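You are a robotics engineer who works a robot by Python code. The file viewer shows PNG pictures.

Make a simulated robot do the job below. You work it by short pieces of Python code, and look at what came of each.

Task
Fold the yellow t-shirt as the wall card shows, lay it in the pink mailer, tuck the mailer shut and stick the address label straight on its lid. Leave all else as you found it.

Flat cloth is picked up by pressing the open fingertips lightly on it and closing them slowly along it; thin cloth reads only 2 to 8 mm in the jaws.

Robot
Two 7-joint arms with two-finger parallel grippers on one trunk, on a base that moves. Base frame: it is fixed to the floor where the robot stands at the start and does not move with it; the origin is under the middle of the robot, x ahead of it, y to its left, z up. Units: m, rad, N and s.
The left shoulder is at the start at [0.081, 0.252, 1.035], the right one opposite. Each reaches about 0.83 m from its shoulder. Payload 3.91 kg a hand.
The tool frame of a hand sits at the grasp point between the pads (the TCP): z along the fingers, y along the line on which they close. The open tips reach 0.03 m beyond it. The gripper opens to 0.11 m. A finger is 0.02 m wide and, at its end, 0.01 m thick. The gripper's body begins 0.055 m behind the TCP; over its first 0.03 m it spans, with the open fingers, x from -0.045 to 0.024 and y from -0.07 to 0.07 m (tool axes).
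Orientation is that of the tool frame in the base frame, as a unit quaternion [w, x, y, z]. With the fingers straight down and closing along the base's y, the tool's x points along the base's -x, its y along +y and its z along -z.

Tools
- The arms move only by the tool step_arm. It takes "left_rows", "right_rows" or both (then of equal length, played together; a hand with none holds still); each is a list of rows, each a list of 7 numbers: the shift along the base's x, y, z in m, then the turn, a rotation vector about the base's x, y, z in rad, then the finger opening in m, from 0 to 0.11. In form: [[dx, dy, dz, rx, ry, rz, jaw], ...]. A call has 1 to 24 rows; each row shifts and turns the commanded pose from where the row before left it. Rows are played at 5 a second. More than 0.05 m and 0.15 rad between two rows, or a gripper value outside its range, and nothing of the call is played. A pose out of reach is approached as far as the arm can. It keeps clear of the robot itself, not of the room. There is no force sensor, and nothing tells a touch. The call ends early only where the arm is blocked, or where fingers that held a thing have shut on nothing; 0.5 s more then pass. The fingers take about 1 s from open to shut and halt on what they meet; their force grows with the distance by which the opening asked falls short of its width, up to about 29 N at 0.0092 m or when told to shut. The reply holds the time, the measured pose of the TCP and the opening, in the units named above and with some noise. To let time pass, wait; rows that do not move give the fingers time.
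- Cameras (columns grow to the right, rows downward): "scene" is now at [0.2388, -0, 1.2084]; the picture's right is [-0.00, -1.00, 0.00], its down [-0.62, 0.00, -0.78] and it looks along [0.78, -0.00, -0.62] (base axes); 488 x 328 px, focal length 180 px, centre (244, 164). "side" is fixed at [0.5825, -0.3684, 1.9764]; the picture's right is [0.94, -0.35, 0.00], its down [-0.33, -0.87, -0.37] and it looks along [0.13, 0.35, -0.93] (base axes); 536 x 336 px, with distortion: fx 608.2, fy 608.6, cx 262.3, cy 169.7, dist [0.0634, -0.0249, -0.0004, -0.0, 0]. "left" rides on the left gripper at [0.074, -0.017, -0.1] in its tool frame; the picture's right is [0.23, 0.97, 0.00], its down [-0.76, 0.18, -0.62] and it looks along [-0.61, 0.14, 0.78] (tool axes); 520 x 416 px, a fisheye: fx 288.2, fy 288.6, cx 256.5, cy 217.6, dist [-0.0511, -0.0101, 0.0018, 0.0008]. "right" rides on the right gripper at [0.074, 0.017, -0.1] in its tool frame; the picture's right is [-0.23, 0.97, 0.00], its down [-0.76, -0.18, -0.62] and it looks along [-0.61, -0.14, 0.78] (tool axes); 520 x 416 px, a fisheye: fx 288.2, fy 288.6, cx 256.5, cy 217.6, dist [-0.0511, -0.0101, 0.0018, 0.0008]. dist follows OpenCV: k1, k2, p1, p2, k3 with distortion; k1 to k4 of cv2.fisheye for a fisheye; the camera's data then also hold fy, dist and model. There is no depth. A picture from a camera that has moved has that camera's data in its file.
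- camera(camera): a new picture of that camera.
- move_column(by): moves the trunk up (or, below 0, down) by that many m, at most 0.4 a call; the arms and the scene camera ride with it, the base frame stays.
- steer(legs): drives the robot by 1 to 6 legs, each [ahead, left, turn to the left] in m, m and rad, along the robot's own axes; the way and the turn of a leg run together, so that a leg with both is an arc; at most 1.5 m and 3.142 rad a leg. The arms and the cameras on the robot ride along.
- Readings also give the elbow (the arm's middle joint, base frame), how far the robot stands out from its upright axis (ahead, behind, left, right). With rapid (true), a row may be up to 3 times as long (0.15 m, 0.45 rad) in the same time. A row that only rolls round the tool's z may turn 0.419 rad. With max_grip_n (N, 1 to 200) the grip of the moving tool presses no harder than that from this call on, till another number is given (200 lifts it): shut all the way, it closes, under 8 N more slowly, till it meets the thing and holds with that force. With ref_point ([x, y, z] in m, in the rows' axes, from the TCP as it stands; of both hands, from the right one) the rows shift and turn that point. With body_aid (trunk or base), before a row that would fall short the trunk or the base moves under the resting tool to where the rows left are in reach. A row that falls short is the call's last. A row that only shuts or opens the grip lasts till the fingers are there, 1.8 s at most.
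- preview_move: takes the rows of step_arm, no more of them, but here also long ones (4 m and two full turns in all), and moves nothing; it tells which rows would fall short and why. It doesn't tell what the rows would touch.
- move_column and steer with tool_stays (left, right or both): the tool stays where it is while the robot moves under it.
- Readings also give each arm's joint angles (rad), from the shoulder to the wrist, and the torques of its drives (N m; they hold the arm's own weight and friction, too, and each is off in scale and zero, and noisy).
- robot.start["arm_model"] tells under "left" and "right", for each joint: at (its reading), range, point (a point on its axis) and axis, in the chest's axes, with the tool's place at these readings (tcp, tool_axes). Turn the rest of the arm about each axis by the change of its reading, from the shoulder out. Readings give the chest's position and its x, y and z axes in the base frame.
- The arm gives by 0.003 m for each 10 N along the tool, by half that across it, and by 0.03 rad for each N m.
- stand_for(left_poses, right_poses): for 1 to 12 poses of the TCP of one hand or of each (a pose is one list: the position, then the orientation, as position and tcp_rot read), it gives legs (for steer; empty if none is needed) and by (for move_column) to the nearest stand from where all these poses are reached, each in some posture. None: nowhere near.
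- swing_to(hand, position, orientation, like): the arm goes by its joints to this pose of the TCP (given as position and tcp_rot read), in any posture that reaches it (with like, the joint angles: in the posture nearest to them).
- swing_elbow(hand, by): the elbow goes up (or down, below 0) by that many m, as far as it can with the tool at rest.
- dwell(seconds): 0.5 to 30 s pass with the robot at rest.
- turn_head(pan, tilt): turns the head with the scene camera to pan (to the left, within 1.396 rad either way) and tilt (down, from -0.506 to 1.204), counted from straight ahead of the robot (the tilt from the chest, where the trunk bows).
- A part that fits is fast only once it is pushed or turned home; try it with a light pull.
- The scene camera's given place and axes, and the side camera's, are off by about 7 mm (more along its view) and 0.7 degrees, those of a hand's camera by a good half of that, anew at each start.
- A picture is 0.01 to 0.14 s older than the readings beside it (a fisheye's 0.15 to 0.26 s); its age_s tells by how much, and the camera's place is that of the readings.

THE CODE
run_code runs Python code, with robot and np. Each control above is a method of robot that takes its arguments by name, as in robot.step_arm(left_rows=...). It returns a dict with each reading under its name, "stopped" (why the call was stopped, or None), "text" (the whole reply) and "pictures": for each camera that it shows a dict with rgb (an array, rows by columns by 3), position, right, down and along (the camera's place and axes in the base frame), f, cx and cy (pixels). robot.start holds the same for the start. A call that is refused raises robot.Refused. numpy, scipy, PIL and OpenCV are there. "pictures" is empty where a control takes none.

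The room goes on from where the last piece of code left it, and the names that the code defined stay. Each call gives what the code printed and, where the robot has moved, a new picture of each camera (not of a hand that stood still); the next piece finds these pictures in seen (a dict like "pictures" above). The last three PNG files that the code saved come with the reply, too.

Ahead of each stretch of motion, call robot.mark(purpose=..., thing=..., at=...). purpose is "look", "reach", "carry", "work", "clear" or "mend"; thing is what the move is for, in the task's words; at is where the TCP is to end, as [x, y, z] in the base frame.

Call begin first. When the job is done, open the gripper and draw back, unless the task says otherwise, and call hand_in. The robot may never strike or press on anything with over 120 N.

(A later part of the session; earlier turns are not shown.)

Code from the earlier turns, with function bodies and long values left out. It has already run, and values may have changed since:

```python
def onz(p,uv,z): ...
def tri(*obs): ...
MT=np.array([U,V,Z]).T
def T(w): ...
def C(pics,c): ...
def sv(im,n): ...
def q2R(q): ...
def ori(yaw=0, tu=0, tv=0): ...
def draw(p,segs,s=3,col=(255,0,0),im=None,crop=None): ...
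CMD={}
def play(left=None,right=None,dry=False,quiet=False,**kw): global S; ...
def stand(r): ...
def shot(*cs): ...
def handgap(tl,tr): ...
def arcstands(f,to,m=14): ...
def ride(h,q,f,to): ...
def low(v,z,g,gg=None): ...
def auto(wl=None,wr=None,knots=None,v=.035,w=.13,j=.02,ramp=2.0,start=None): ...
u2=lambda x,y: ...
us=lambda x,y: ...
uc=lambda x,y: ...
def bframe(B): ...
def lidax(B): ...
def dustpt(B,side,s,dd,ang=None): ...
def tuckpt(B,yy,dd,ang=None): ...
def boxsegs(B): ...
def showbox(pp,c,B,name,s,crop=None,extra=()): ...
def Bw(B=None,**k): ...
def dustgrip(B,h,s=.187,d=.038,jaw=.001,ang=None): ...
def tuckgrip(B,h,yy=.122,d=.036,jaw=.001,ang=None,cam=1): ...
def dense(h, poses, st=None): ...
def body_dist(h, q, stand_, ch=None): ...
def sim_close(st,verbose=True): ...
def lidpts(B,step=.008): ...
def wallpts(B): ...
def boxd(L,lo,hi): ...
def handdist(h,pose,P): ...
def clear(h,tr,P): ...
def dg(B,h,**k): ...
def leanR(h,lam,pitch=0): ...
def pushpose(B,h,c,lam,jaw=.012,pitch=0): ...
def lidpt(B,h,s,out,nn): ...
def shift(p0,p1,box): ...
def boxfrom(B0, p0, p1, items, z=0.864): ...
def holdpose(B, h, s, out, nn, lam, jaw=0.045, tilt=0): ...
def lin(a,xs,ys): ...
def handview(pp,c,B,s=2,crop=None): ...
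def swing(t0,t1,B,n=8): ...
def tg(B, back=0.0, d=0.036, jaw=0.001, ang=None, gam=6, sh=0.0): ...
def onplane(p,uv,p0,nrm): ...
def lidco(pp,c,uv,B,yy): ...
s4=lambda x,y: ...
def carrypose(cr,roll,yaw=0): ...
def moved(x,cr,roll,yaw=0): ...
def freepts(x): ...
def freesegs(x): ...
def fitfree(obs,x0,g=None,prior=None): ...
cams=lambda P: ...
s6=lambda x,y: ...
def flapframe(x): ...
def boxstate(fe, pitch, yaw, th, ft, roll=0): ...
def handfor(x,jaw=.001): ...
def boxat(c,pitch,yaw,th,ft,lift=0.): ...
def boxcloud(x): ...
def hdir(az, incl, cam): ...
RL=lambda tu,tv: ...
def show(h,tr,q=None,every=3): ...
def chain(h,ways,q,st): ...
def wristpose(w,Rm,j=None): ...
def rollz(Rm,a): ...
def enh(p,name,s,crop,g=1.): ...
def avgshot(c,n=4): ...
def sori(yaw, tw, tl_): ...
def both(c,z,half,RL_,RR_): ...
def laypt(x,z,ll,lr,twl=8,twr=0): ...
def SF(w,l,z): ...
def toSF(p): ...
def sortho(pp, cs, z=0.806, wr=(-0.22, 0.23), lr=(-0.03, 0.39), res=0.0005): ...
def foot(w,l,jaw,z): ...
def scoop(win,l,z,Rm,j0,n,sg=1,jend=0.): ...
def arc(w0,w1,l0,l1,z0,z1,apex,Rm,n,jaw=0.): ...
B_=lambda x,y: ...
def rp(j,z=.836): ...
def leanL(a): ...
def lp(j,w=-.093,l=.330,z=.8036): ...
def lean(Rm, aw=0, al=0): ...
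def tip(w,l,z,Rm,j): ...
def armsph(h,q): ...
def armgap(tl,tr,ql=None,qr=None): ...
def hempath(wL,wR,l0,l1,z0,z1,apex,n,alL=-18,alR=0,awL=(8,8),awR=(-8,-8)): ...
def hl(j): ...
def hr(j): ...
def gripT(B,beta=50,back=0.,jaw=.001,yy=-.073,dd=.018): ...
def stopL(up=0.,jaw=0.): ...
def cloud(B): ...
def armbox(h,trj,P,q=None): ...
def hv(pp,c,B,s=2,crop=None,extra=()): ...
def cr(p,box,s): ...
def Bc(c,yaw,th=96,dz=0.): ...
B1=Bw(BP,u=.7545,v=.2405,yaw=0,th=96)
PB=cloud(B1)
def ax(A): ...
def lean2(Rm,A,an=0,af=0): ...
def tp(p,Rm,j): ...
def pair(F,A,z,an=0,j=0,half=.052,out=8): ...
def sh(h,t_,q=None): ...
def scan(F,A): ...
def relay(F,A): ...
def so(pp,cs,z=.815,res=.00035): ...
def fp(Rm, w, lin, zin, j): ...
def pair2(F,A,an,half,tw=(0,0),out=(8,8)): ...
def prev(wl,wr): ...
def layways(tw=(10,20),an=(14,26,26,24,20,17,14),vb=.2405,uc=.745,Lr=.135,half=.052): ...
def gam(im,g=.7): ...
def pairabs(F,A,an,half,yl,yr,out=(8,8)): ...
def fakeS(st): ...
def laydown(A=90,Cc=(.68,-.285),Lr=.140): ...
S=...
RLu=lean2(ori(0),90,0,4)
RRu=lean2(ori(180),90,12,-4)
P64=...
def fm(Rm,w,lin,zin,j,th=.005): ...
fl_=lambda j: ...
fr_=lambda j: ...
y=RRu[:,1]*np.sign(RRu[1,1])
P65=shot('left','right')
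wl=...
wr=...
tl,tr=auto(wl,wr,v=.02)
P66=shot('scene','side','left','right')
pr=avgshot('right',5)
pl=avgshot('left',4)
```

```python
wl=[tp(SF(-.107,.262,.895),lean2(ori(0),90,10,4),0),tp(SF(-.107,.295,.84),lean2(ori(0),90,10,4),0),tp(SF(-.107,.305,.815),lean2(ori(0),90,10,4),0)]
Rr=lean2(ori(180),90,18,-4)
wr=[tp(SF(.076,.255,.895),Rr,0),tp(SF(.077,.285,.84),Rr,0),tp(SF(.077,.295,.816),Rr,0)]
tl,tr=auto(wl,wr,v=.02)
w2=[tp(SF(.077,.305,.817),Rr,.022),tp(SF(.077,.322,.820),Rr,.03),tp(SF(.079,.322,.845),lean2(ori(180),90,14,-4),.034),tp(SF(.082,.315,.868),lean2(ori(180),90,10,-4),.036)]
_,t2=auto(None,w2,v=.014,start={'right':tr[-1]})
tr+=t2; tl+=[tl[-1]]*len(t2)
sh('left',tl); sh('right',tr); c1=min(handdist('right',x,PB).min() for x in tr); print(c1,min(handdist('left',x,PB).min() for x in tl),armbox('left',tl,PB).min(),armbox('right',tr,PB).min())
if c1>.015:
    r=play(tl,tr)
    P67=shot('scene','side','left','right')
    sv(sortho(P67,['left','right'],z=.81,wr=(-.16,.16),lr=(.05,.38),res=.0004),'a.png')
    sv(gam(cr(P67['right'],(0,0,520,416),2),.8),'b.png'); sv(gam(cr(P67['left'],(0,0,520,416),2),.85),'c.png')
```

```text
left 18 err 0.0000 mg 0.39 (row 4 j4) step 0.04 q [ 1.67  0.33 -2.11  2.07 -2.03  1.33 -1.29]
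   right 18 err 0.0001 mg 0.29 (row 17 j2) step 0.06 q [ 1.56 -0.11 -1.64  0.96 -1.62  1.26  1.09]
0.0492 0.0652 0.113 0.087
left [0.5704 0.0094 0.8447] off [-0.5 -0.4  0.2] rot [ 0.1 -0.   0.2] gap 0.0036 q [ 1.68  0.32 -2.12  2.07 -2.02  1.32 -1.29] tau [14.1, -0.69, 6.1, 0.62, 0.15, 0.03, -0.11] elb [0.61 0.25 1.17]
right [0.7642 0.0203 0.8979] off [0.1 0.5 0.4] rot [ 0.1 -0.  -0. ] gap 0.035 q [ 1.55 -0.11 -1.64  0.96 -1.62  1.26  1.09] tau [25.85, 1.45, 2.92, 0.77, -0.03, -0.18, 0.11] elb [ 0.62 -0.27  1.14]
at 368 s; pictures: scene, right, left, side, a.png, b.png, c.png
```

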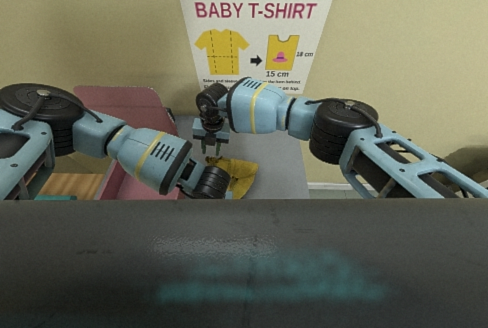

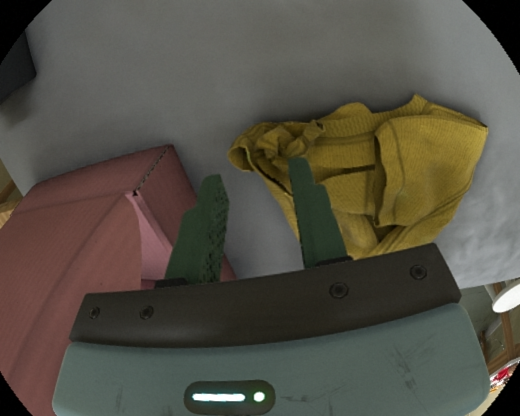

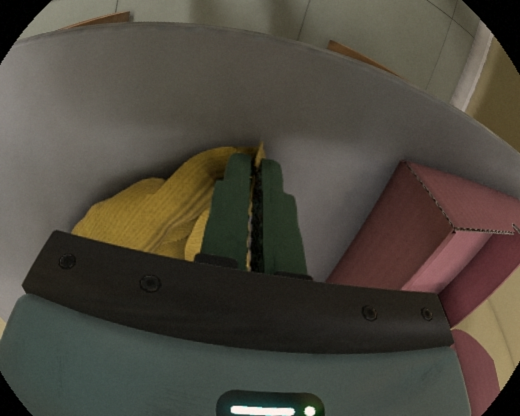

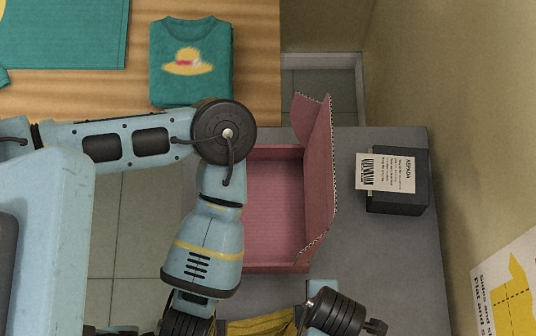

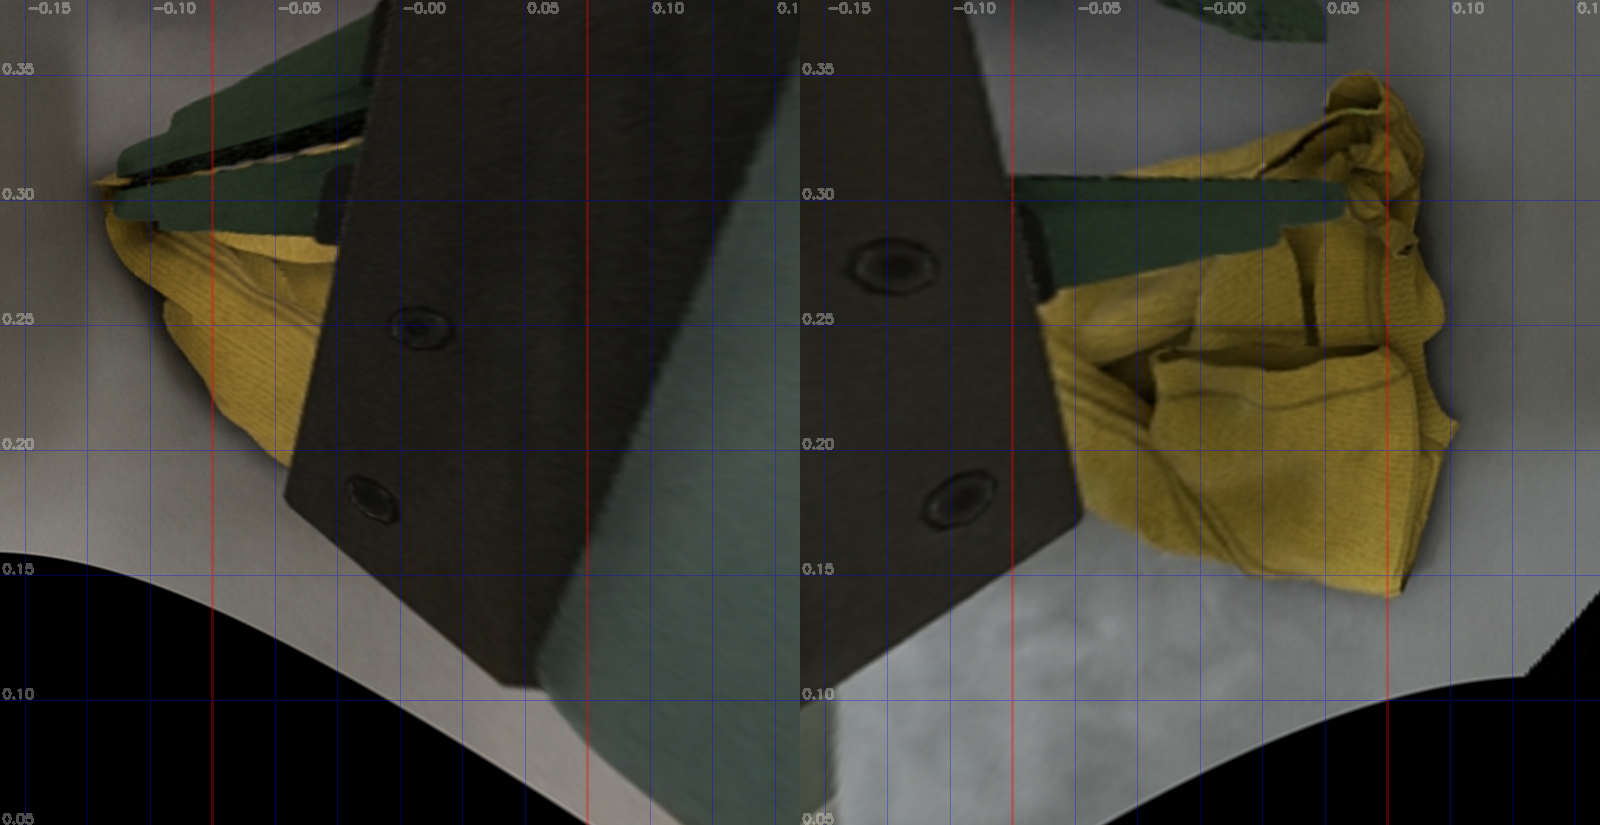

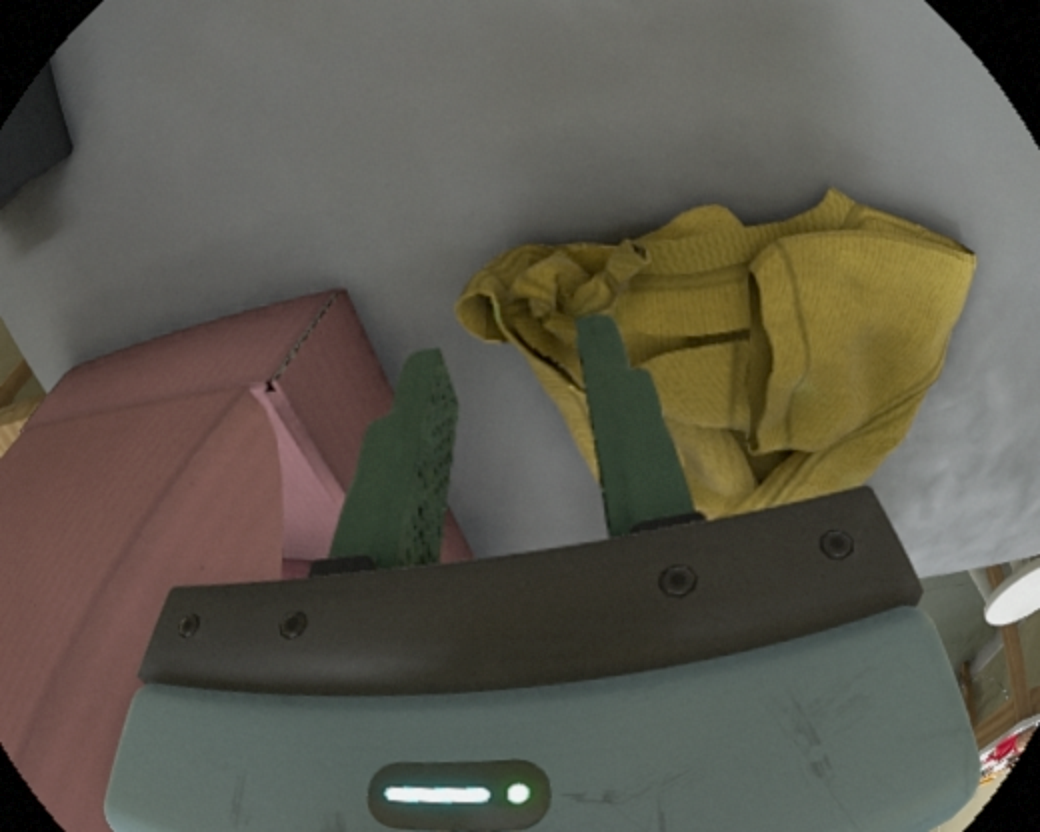

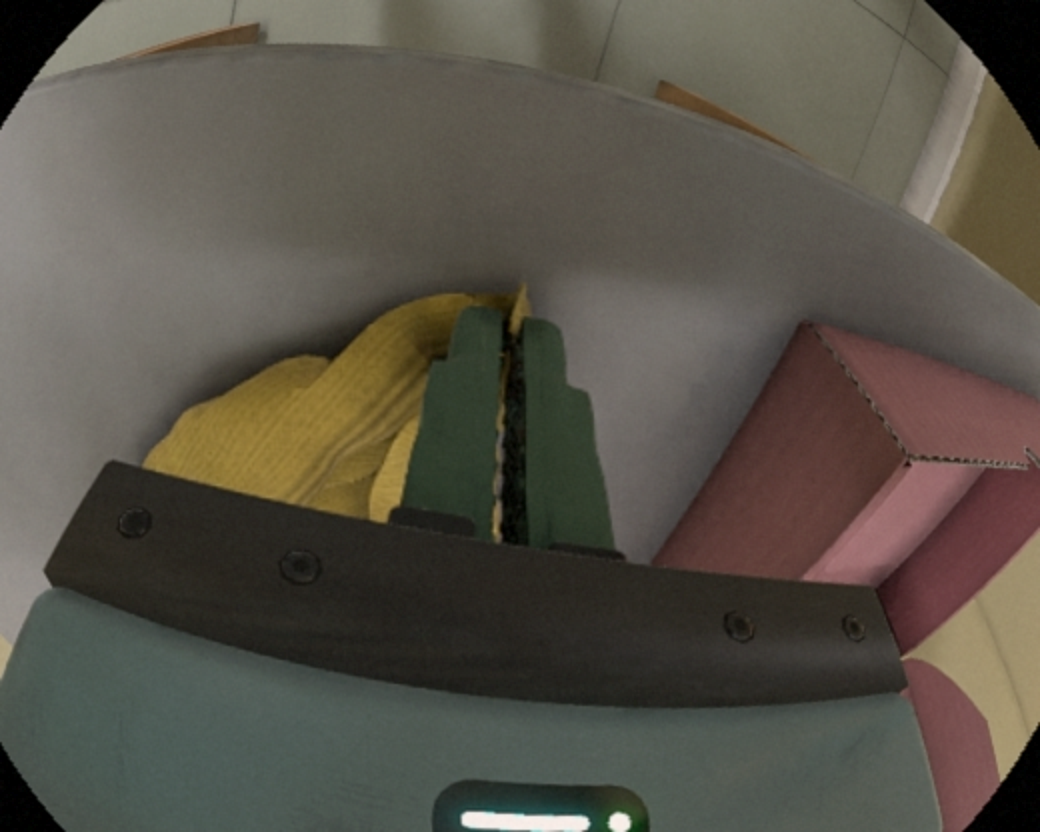

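```python
pr=avgshot('right',5); ps=avgshot('side',5); pc=avgshot('scene',5)
sv(gam(cr(pr,(215,100,345,220),8),.6),'a.png')
sv(gam(cr(ps,(215,296,335,336),9),.8),'b.png')
sv(gam(cr(pc,(190,135,270,205),10),.8),'c.png')
```

```text
at 368 s; pictures: a.png, b.png, c.png
```

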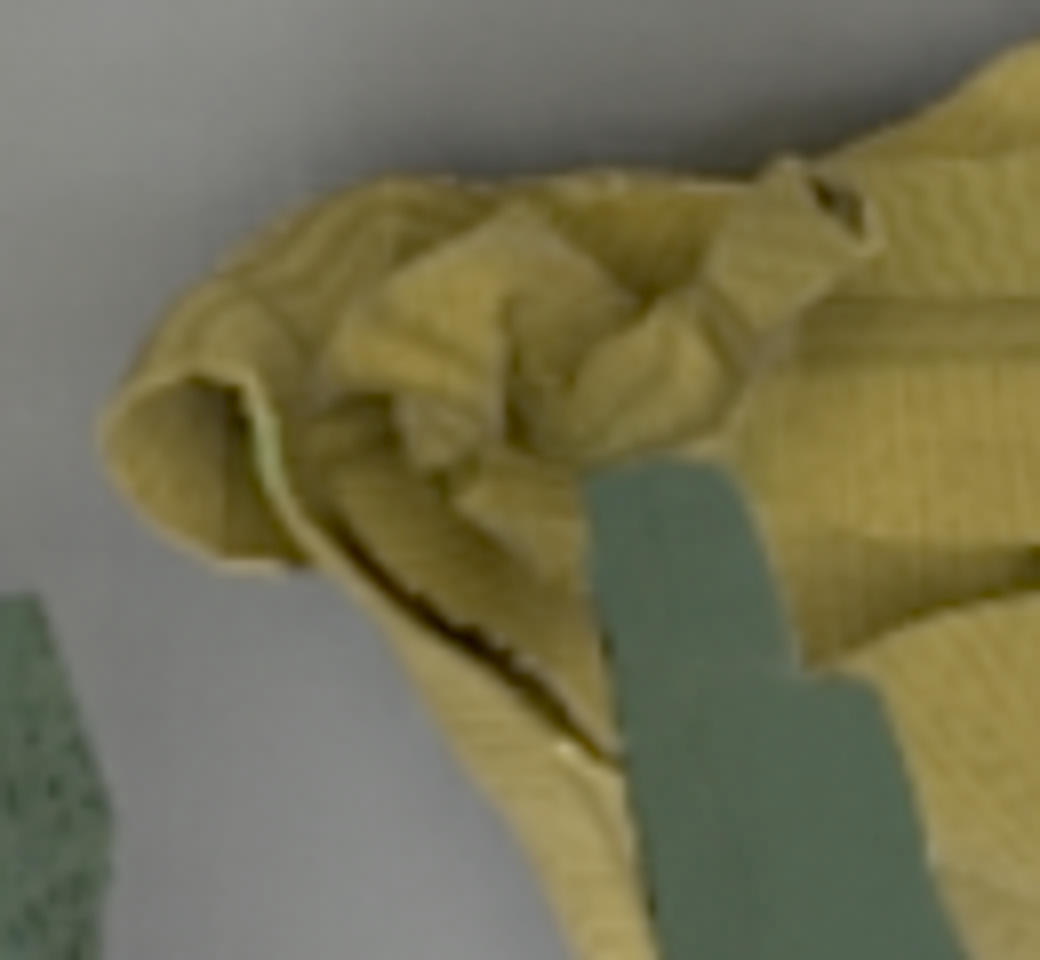

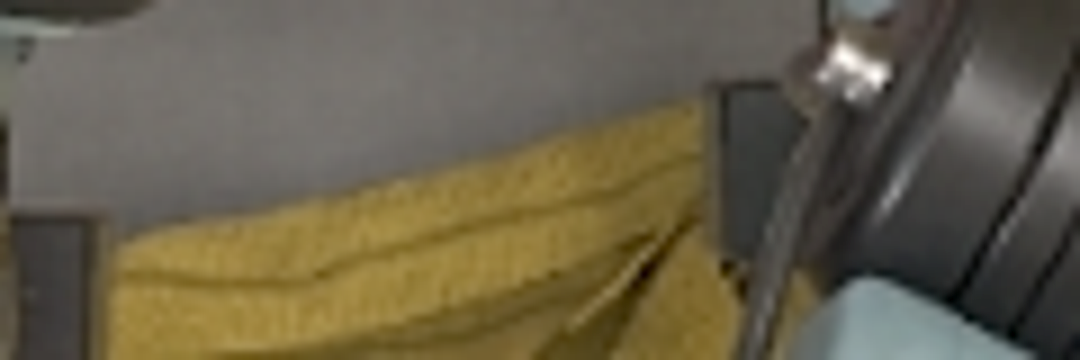

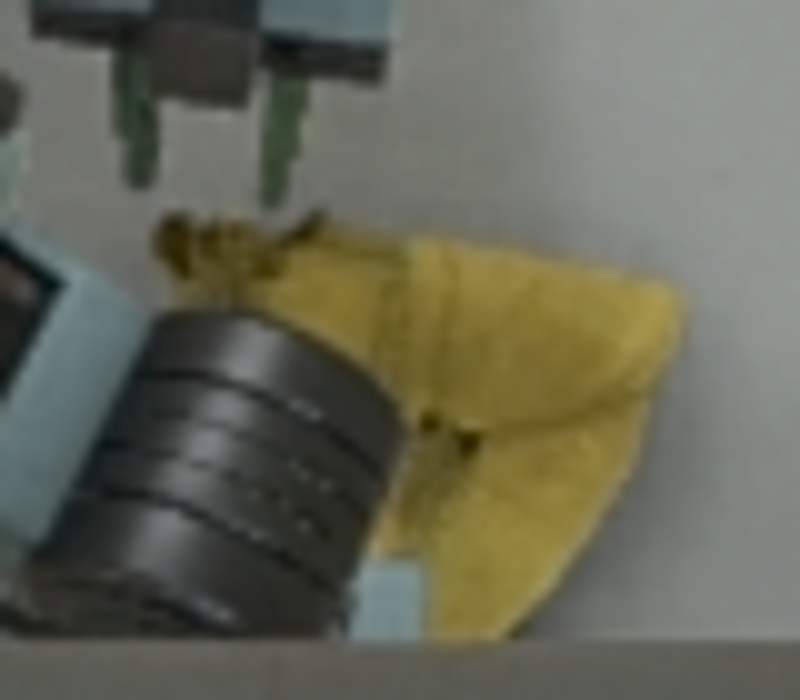

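```python
Rc=C({'right':pr},'right'); Sc=C({'scene':pc},'scene')
for nm,a,b in [('loop',(238.1-.4,155-.4),(207.2,158.5)),('neck pt',(215+830/8-.4,100+200/8-.4),(221.5,156.3)),('near shoulder',(487,128),(258,164.5))]:
    X,res=tri((Rc,a),(Sc,b)); print(nm,toSF(T(X)),X[2].round(3),res)
for z in (.805,.815,.825):
    print(z,[toSF(T(onz(Rc,np.array([215+x/8-.4,100+y/8-.4]),z))).round(3).tolist() for x,y in ((100,430),(250,380),(230,570),(330,380),(430,470))])
```

```text
loop [0.077  0.3381] 0.83 [array([-3.5,  0.7]), array([0.6, 0.2])]
neck pt [0.0909 0.284 ] 0.829 [array([-6.1,  1.4]), array([ 1., -0.])]
near shoulder [0.0758 0.1441] 0.806 [array([-4.1,  1.1]), array([ 0.9, -0.6])]
0.805 [[0.065, 0.353], [0.068, 0.337], [0.047, 0.345], [0.067, 0.33], [0.056, 0.322]]
0.815 [[0.071, 0.349], [0.074, 0.334], [0.054, 0.341], [0.073, 0.326], [0.062, 0.32]]
0.825 [[0.076, 0.345], [0.079, 0.33], [0.06, 0.337], [0.078, 0.324], [0.068, 0.317]]
at 368 s; pictures: none, as the robot has not moved
```

```python
Rr=lean2(ori(180),90,10,-4)
def fn(Rm,w,lin,zin,j,th=.004):
    y=Rm[:,1]*np.sign(Rm[1,1]); return tp(SF(w,lin,zin)+y*max(j,th)/2,Rm,j)
Rr=lean2(ori(180),90,2,-2)
_,tr=auto(None,[fn(Rr,.071,.326,.845,.031),fn(Rr,.069,.3255,.8075,.031)],v=.013)
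tr+=[fn(Rr,.069,.3255,.8075,j) for j in (.026,.02,.014,.008,.003,0,0)]
sh('right',tr); c1=min(handdist('right',x,PB).min() for x in tr); print(c1,armbox('right',tr,PB).min())
if c1>.008:
    r=play(None,tr)
    P68=shot('right')
    sv(gam(cr(P68['right'],(120,60,420,300),3),.7),'b.png')
```

```text
right 15 err 0.0001 mg 0.04 (row 7 j2) step 0.09 q [ 1.44 -0.29 -1.68  0.69 -1.76  1.29  1.06]
0.0112 0.035
time_s: 369.7
left_position: [0.5369, -0.1929, 0.8448]
left_tcp_rot: [0.05, 0.18, 0.979, 0.08]
left_finger_gap: 0.0036
left_joint angles: [1.676, 0.323, -2.119, 2.072, -2.023, 1.323, -1.29]
left_joint torques: [14.08, -0.7, 6.02, 0.32, 0.15, 0.01, -0.08]
left_elbow: [0.6539, 0.016, 1.172]
right_position: [0.722, -0.2184, 0.8756]
right_tcp_rot: [-0.027, 0.984, -0.178, -0.014]
right_finger_gap: 0.0321
right_joint angles: [1.527, -0.309, -1.709, 0.719, -1.662, 1.309, 1.082]
right_joint torques: [24.11, 0.6, 2.13, 0.14, -0.12, -0.21, 0.02]
right_elbow: [0.485, -0.408, 1.1419]
right hand out of reach, approached as far as the arm can: row 5 (row 5: the arm would meet the robot's body; short by 0.011 m and 0.017 rad)
right joints allow a turn about the tool's z of: [1.92, -2.967]
trunk travel left (down, up): [-0.485, 0.029]
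robot x, y, heading: [0.2245, -0.1903, -0.33]
stands out: [0.59, 0.28, 0.4, 0.32]
chest position: [0.2274, -0.1911, 1.2375]
chest axes: [[0.919, -0.3117, -0.2415], [0.3212, 0.947, 0.0], [0.2287, -0.0776, 0.9704]]
head pan, tilt: [0.0, 1.002]
right [0.7526 0.051  0.8756] off [ 2.5 14.6 38.1] rot [0.8 0.1 0.2] gap 0.0321 q [ 1.53 -0.31 -1.71  0.72 -1.66  1.31  1.08] tau [24.11, 0.6, 2.13, 0.14, -0.12, -0.21, 0.02] elb [ 0.6  -0.21  1.14]
Traceback (most recent call last):
  File "code207", line 9, in <module>
    r=play(None,tr)
  File "code15", line 58, in play
    print(r['text']); status(r,trs); raise RuntimeError('stopped')
                                     ^^^^^^^^^^^^^^^^^^^^^^^^^^^^^
RuntimeError: stopped
at 370 s; pictures: scene, right, side
```

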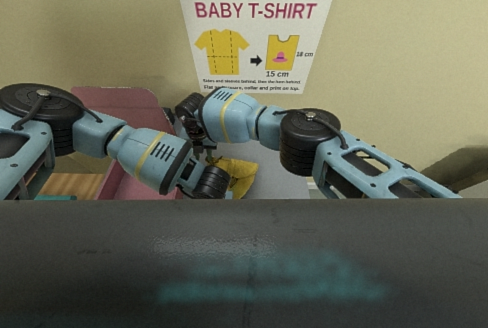

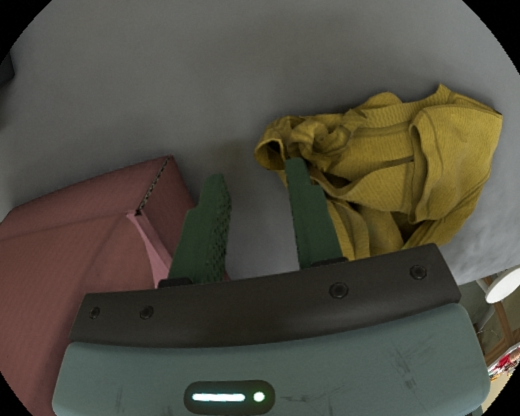

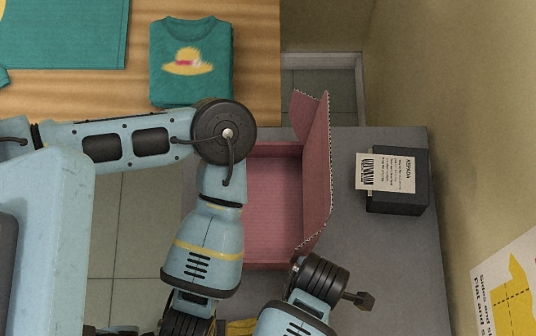

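```python
CMD['right']=[T(np.array(S['right_position'])),MT@q2R(S['right_tcp_rot']) if np.allclose((MT@q2R(S['left_tcp_rot'])),CMD['left'][1],atol=.02) else MT.T@q2R(S['right_tcp_rot']),.031]
print(CMD['right'][0],CMD['right'][1].round(2))
P68=shot('side','scene','right')
sv(draw(C(P68,'side'),boxsegs(B1),s=4,crop=(180,80,400,300)),'a.png')
sv(draw(C(P64,'side'),boxsegs(B1),s=4,crop=(180,80,400,300)),'b.png')
Rr=lean2(ori(180),90,17,-2)
w_=[fn(Rr,.071,.324,.838,.031),fn(Rr,.069,.3245,.8065,.031)]
_,tr=auto(None,w_,v=.013)
tr+=[fn(Rr,.069,.3245,.8065,j) for j in (.026,.02,.014,.008,.003,0,0)]
sh('right',tr); print([handdist('right',x,PB).min() for x in tr],armbox('right',tr,PB).min())
print(prev(None,tr[:12]))
```

```text
[0.7526 0.051  0.8756] [[ 1.    0.   -0.04]
 [ 0.   -1.    0.05]
 [-0.04 -0.05 -1.  ]]
   right 14 err 0.0001 mg 0.14 (row 0 j2) step 0.11 q [ 1.42 -0.07 -1.65  0.99 -1.7   1.06  1.08]
[np.float64(0.0172), np.float64(0.0274), np.float64(0.0371), np.float64(0.0384), np.float64(0.0384), np.float64(0.0382), np.float64(0.038), np.float64(0.0404), np.float64(0.0433), np.float64(0.0462), np.float64(0.0491), np.float64(0.051), np.float64(0.051), np.float64(0.051)] 0.049
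every row is in reach
at 370 s; pictures: scene, side, a.png, b.png
```

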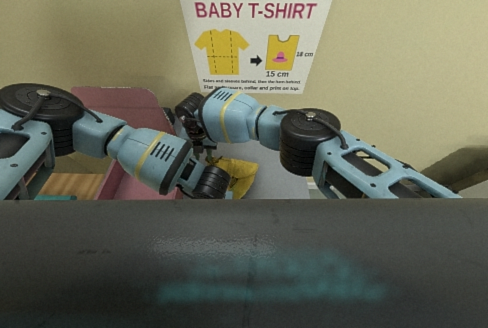

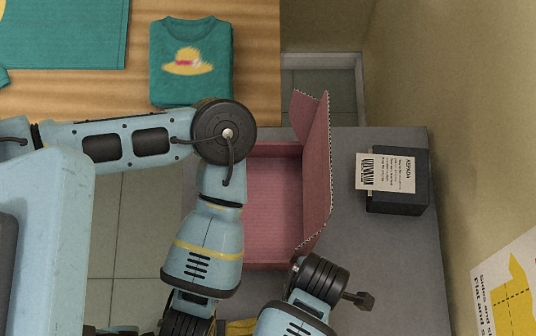

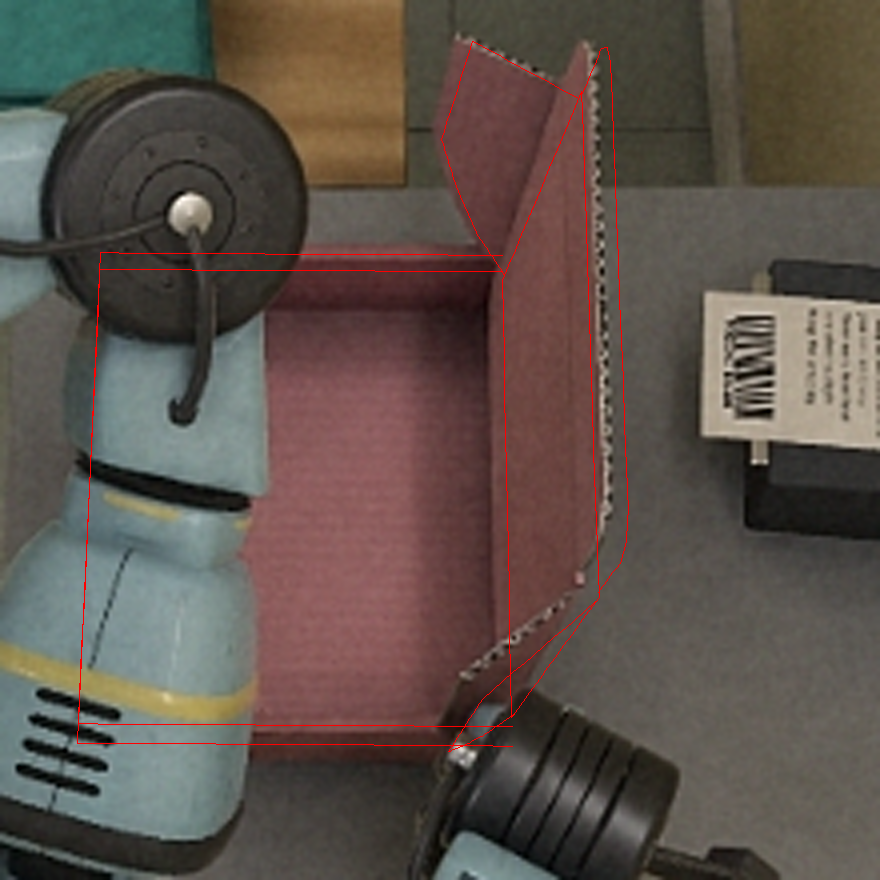

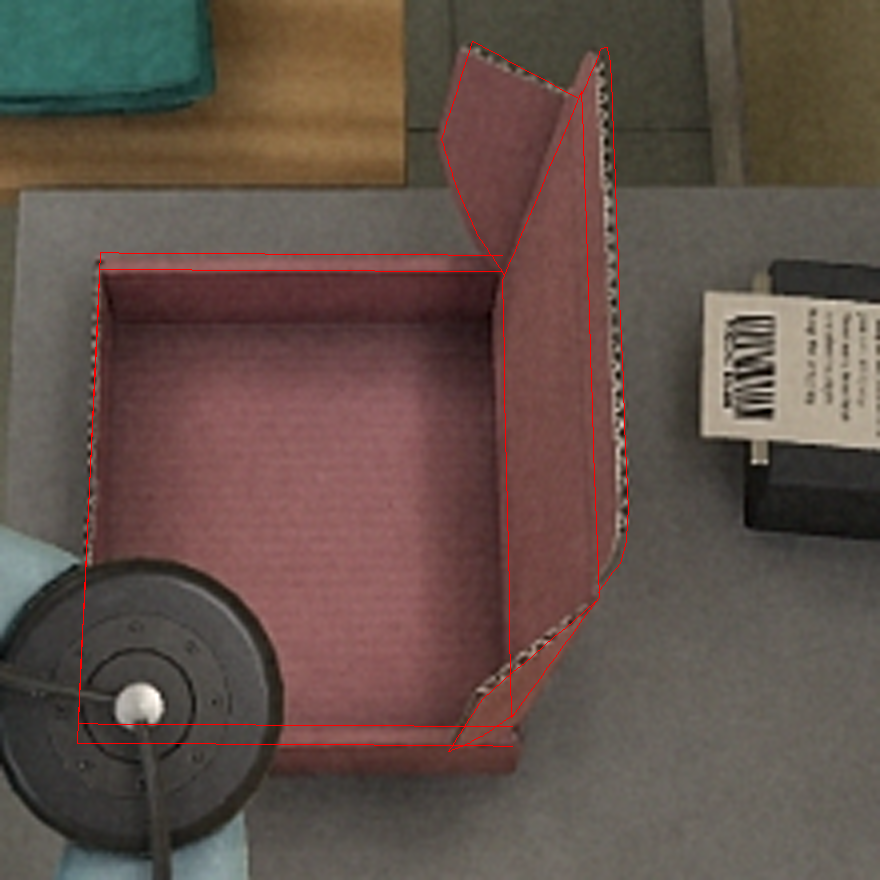

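```python
r=play(None,tr)
P69=shot('right','side')
sv(gam(cr(P69['right'],(120,60,420,300),3),.7),'b.png')
sv(draw(C(P69,'side'),boxsegs(B1),s=4,crop=(180,80,400,336)),'a.png')
```

```text
right [0.7501 0.0278 0.8374] off [0.1 0.2 1.6] rot [-0.4  0.1  0.1] gap 0.0021 q [ 1.43 -0.08 -1.67  0.98 -1.69  1.06  1.08] tau [23.26, 0.3, 2.51, 1.05, -0.04, -0.19, 0.07] elb [ 0.61 -0.28  1.11]
at 373 s; pictures: scene, right, side, b.png, a.png
```

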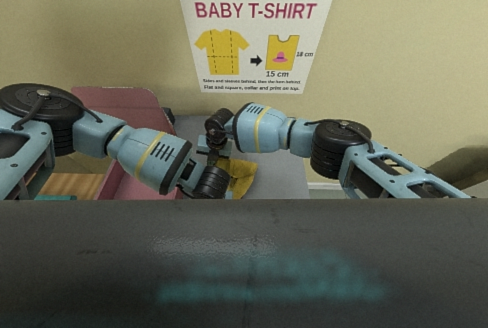

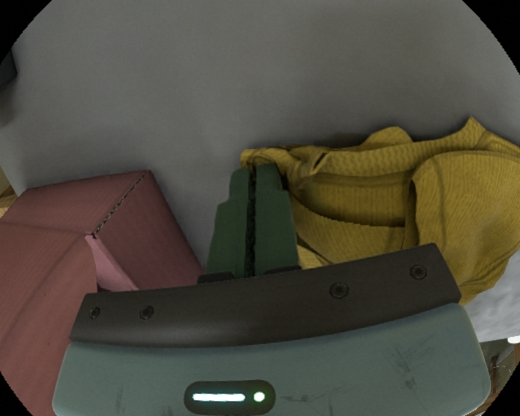

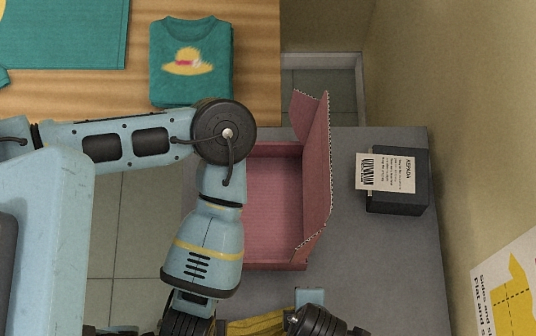

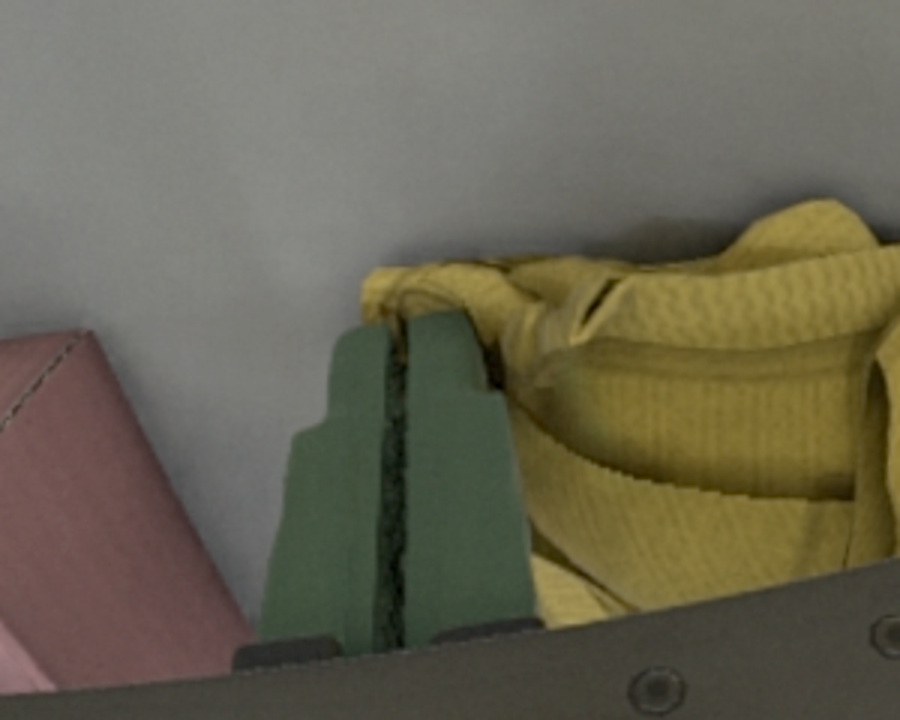

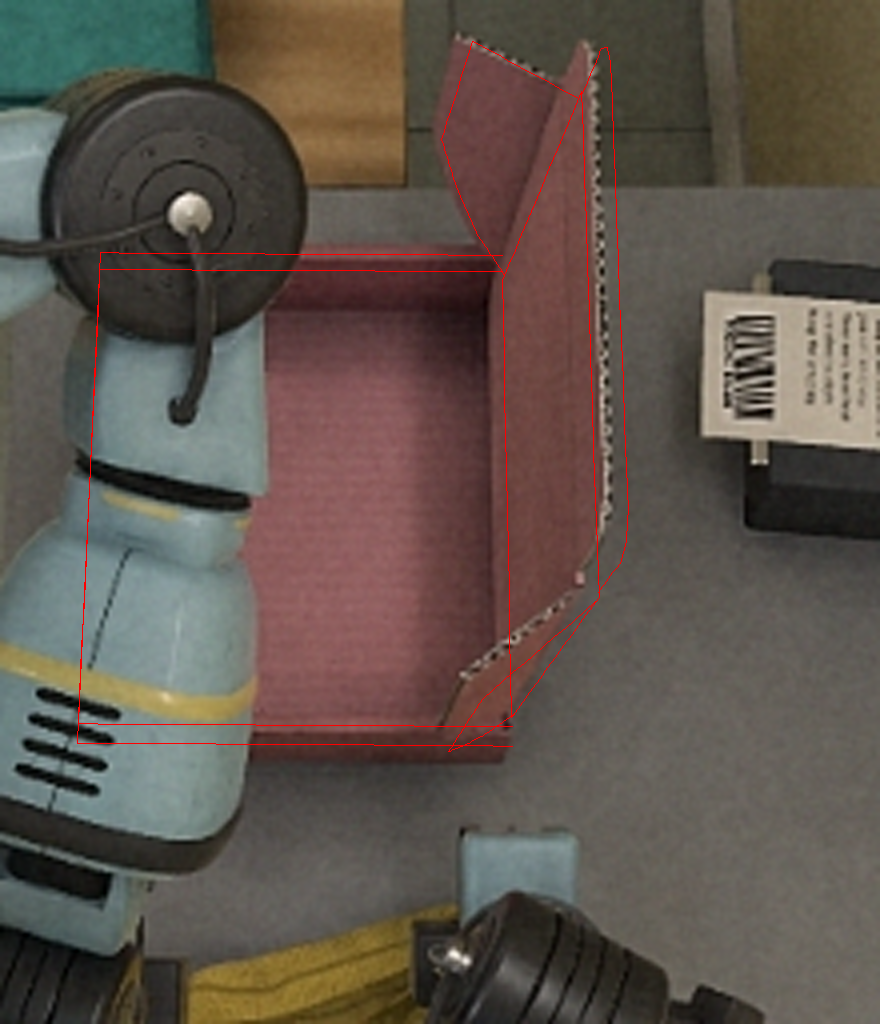

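```python
B1=Bw(B1,u=.7505,v=.2455,yaw=0,th=95); PB=cloud(B1); LID=PB[::2]
wl=[tp(SF(-.107,.295,.86),lean2(ori(0),90,4,4),0),tp(SF(-.109,.24,.97),lean2(ori(0),90,-12,4),0)]
wr=[tp(SF(.070,.315,.86),lean2(ori(180),90,18,-2),0),tp(SF(.080,.24,.975),lean2(ori(180),90,20,-2),0)]
tl,tr=auto(wl,wr,v=.02)
sh('left',tl); sh('right',tr); print(min(handdist('right',x,PB).min() for x in tr))
r=play(tl,tr)
P70=shot('scene','side','left','right')
sv(gam(cr(avgshot('right',3),(100,30,440,300),3),.65),'b.png'); sv(gam(cr(avgshot('left',3),(80,30,420,300),3),.7),'c.png')
```

```text
left 12 err 0.0001 mg 0.20 (row 11 j4) step 0.04 q [ 1.88  0.49 -1.81  2.32 -1.79  1.2  -1.31]
   right 12 err 0.0001 mg 0.34 (row 0 j2) step 0.06 q [ 1.67  0.29 -1.52  1.48 -1.55  1.25  1.19]
0.0573
left [ 0.5682 -0.044   0.9987] off [-0.7 -0.3 -0.6] rot [-0.   0.2  0.3] gap 0.0036 q [ 1.87  0.49 -1.8   2.32 -1.79  1.2  -1.3 ] tau [13.39, -0.51, 7.25, -0.85, -0.04, -0.49, -0.01] elb [0.59 0.3  1.24]
right [ 0.7608 -0.0601  1.0037] off [-0.3  0.2  0.5] rot [-0.5  0.1 -0.2] gap 0.0021 q [ 1.69  0.28 -1.54  1.48 -1.54  1.25  1.2 ] tau [25.72, 2.11, 4.64, 0.28, 0.14, -0.3, 0.04] elb [ 0.64 -0.4   1.19]
at 382 s; pictures: scene, right, left, side, b.png, c.png
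```

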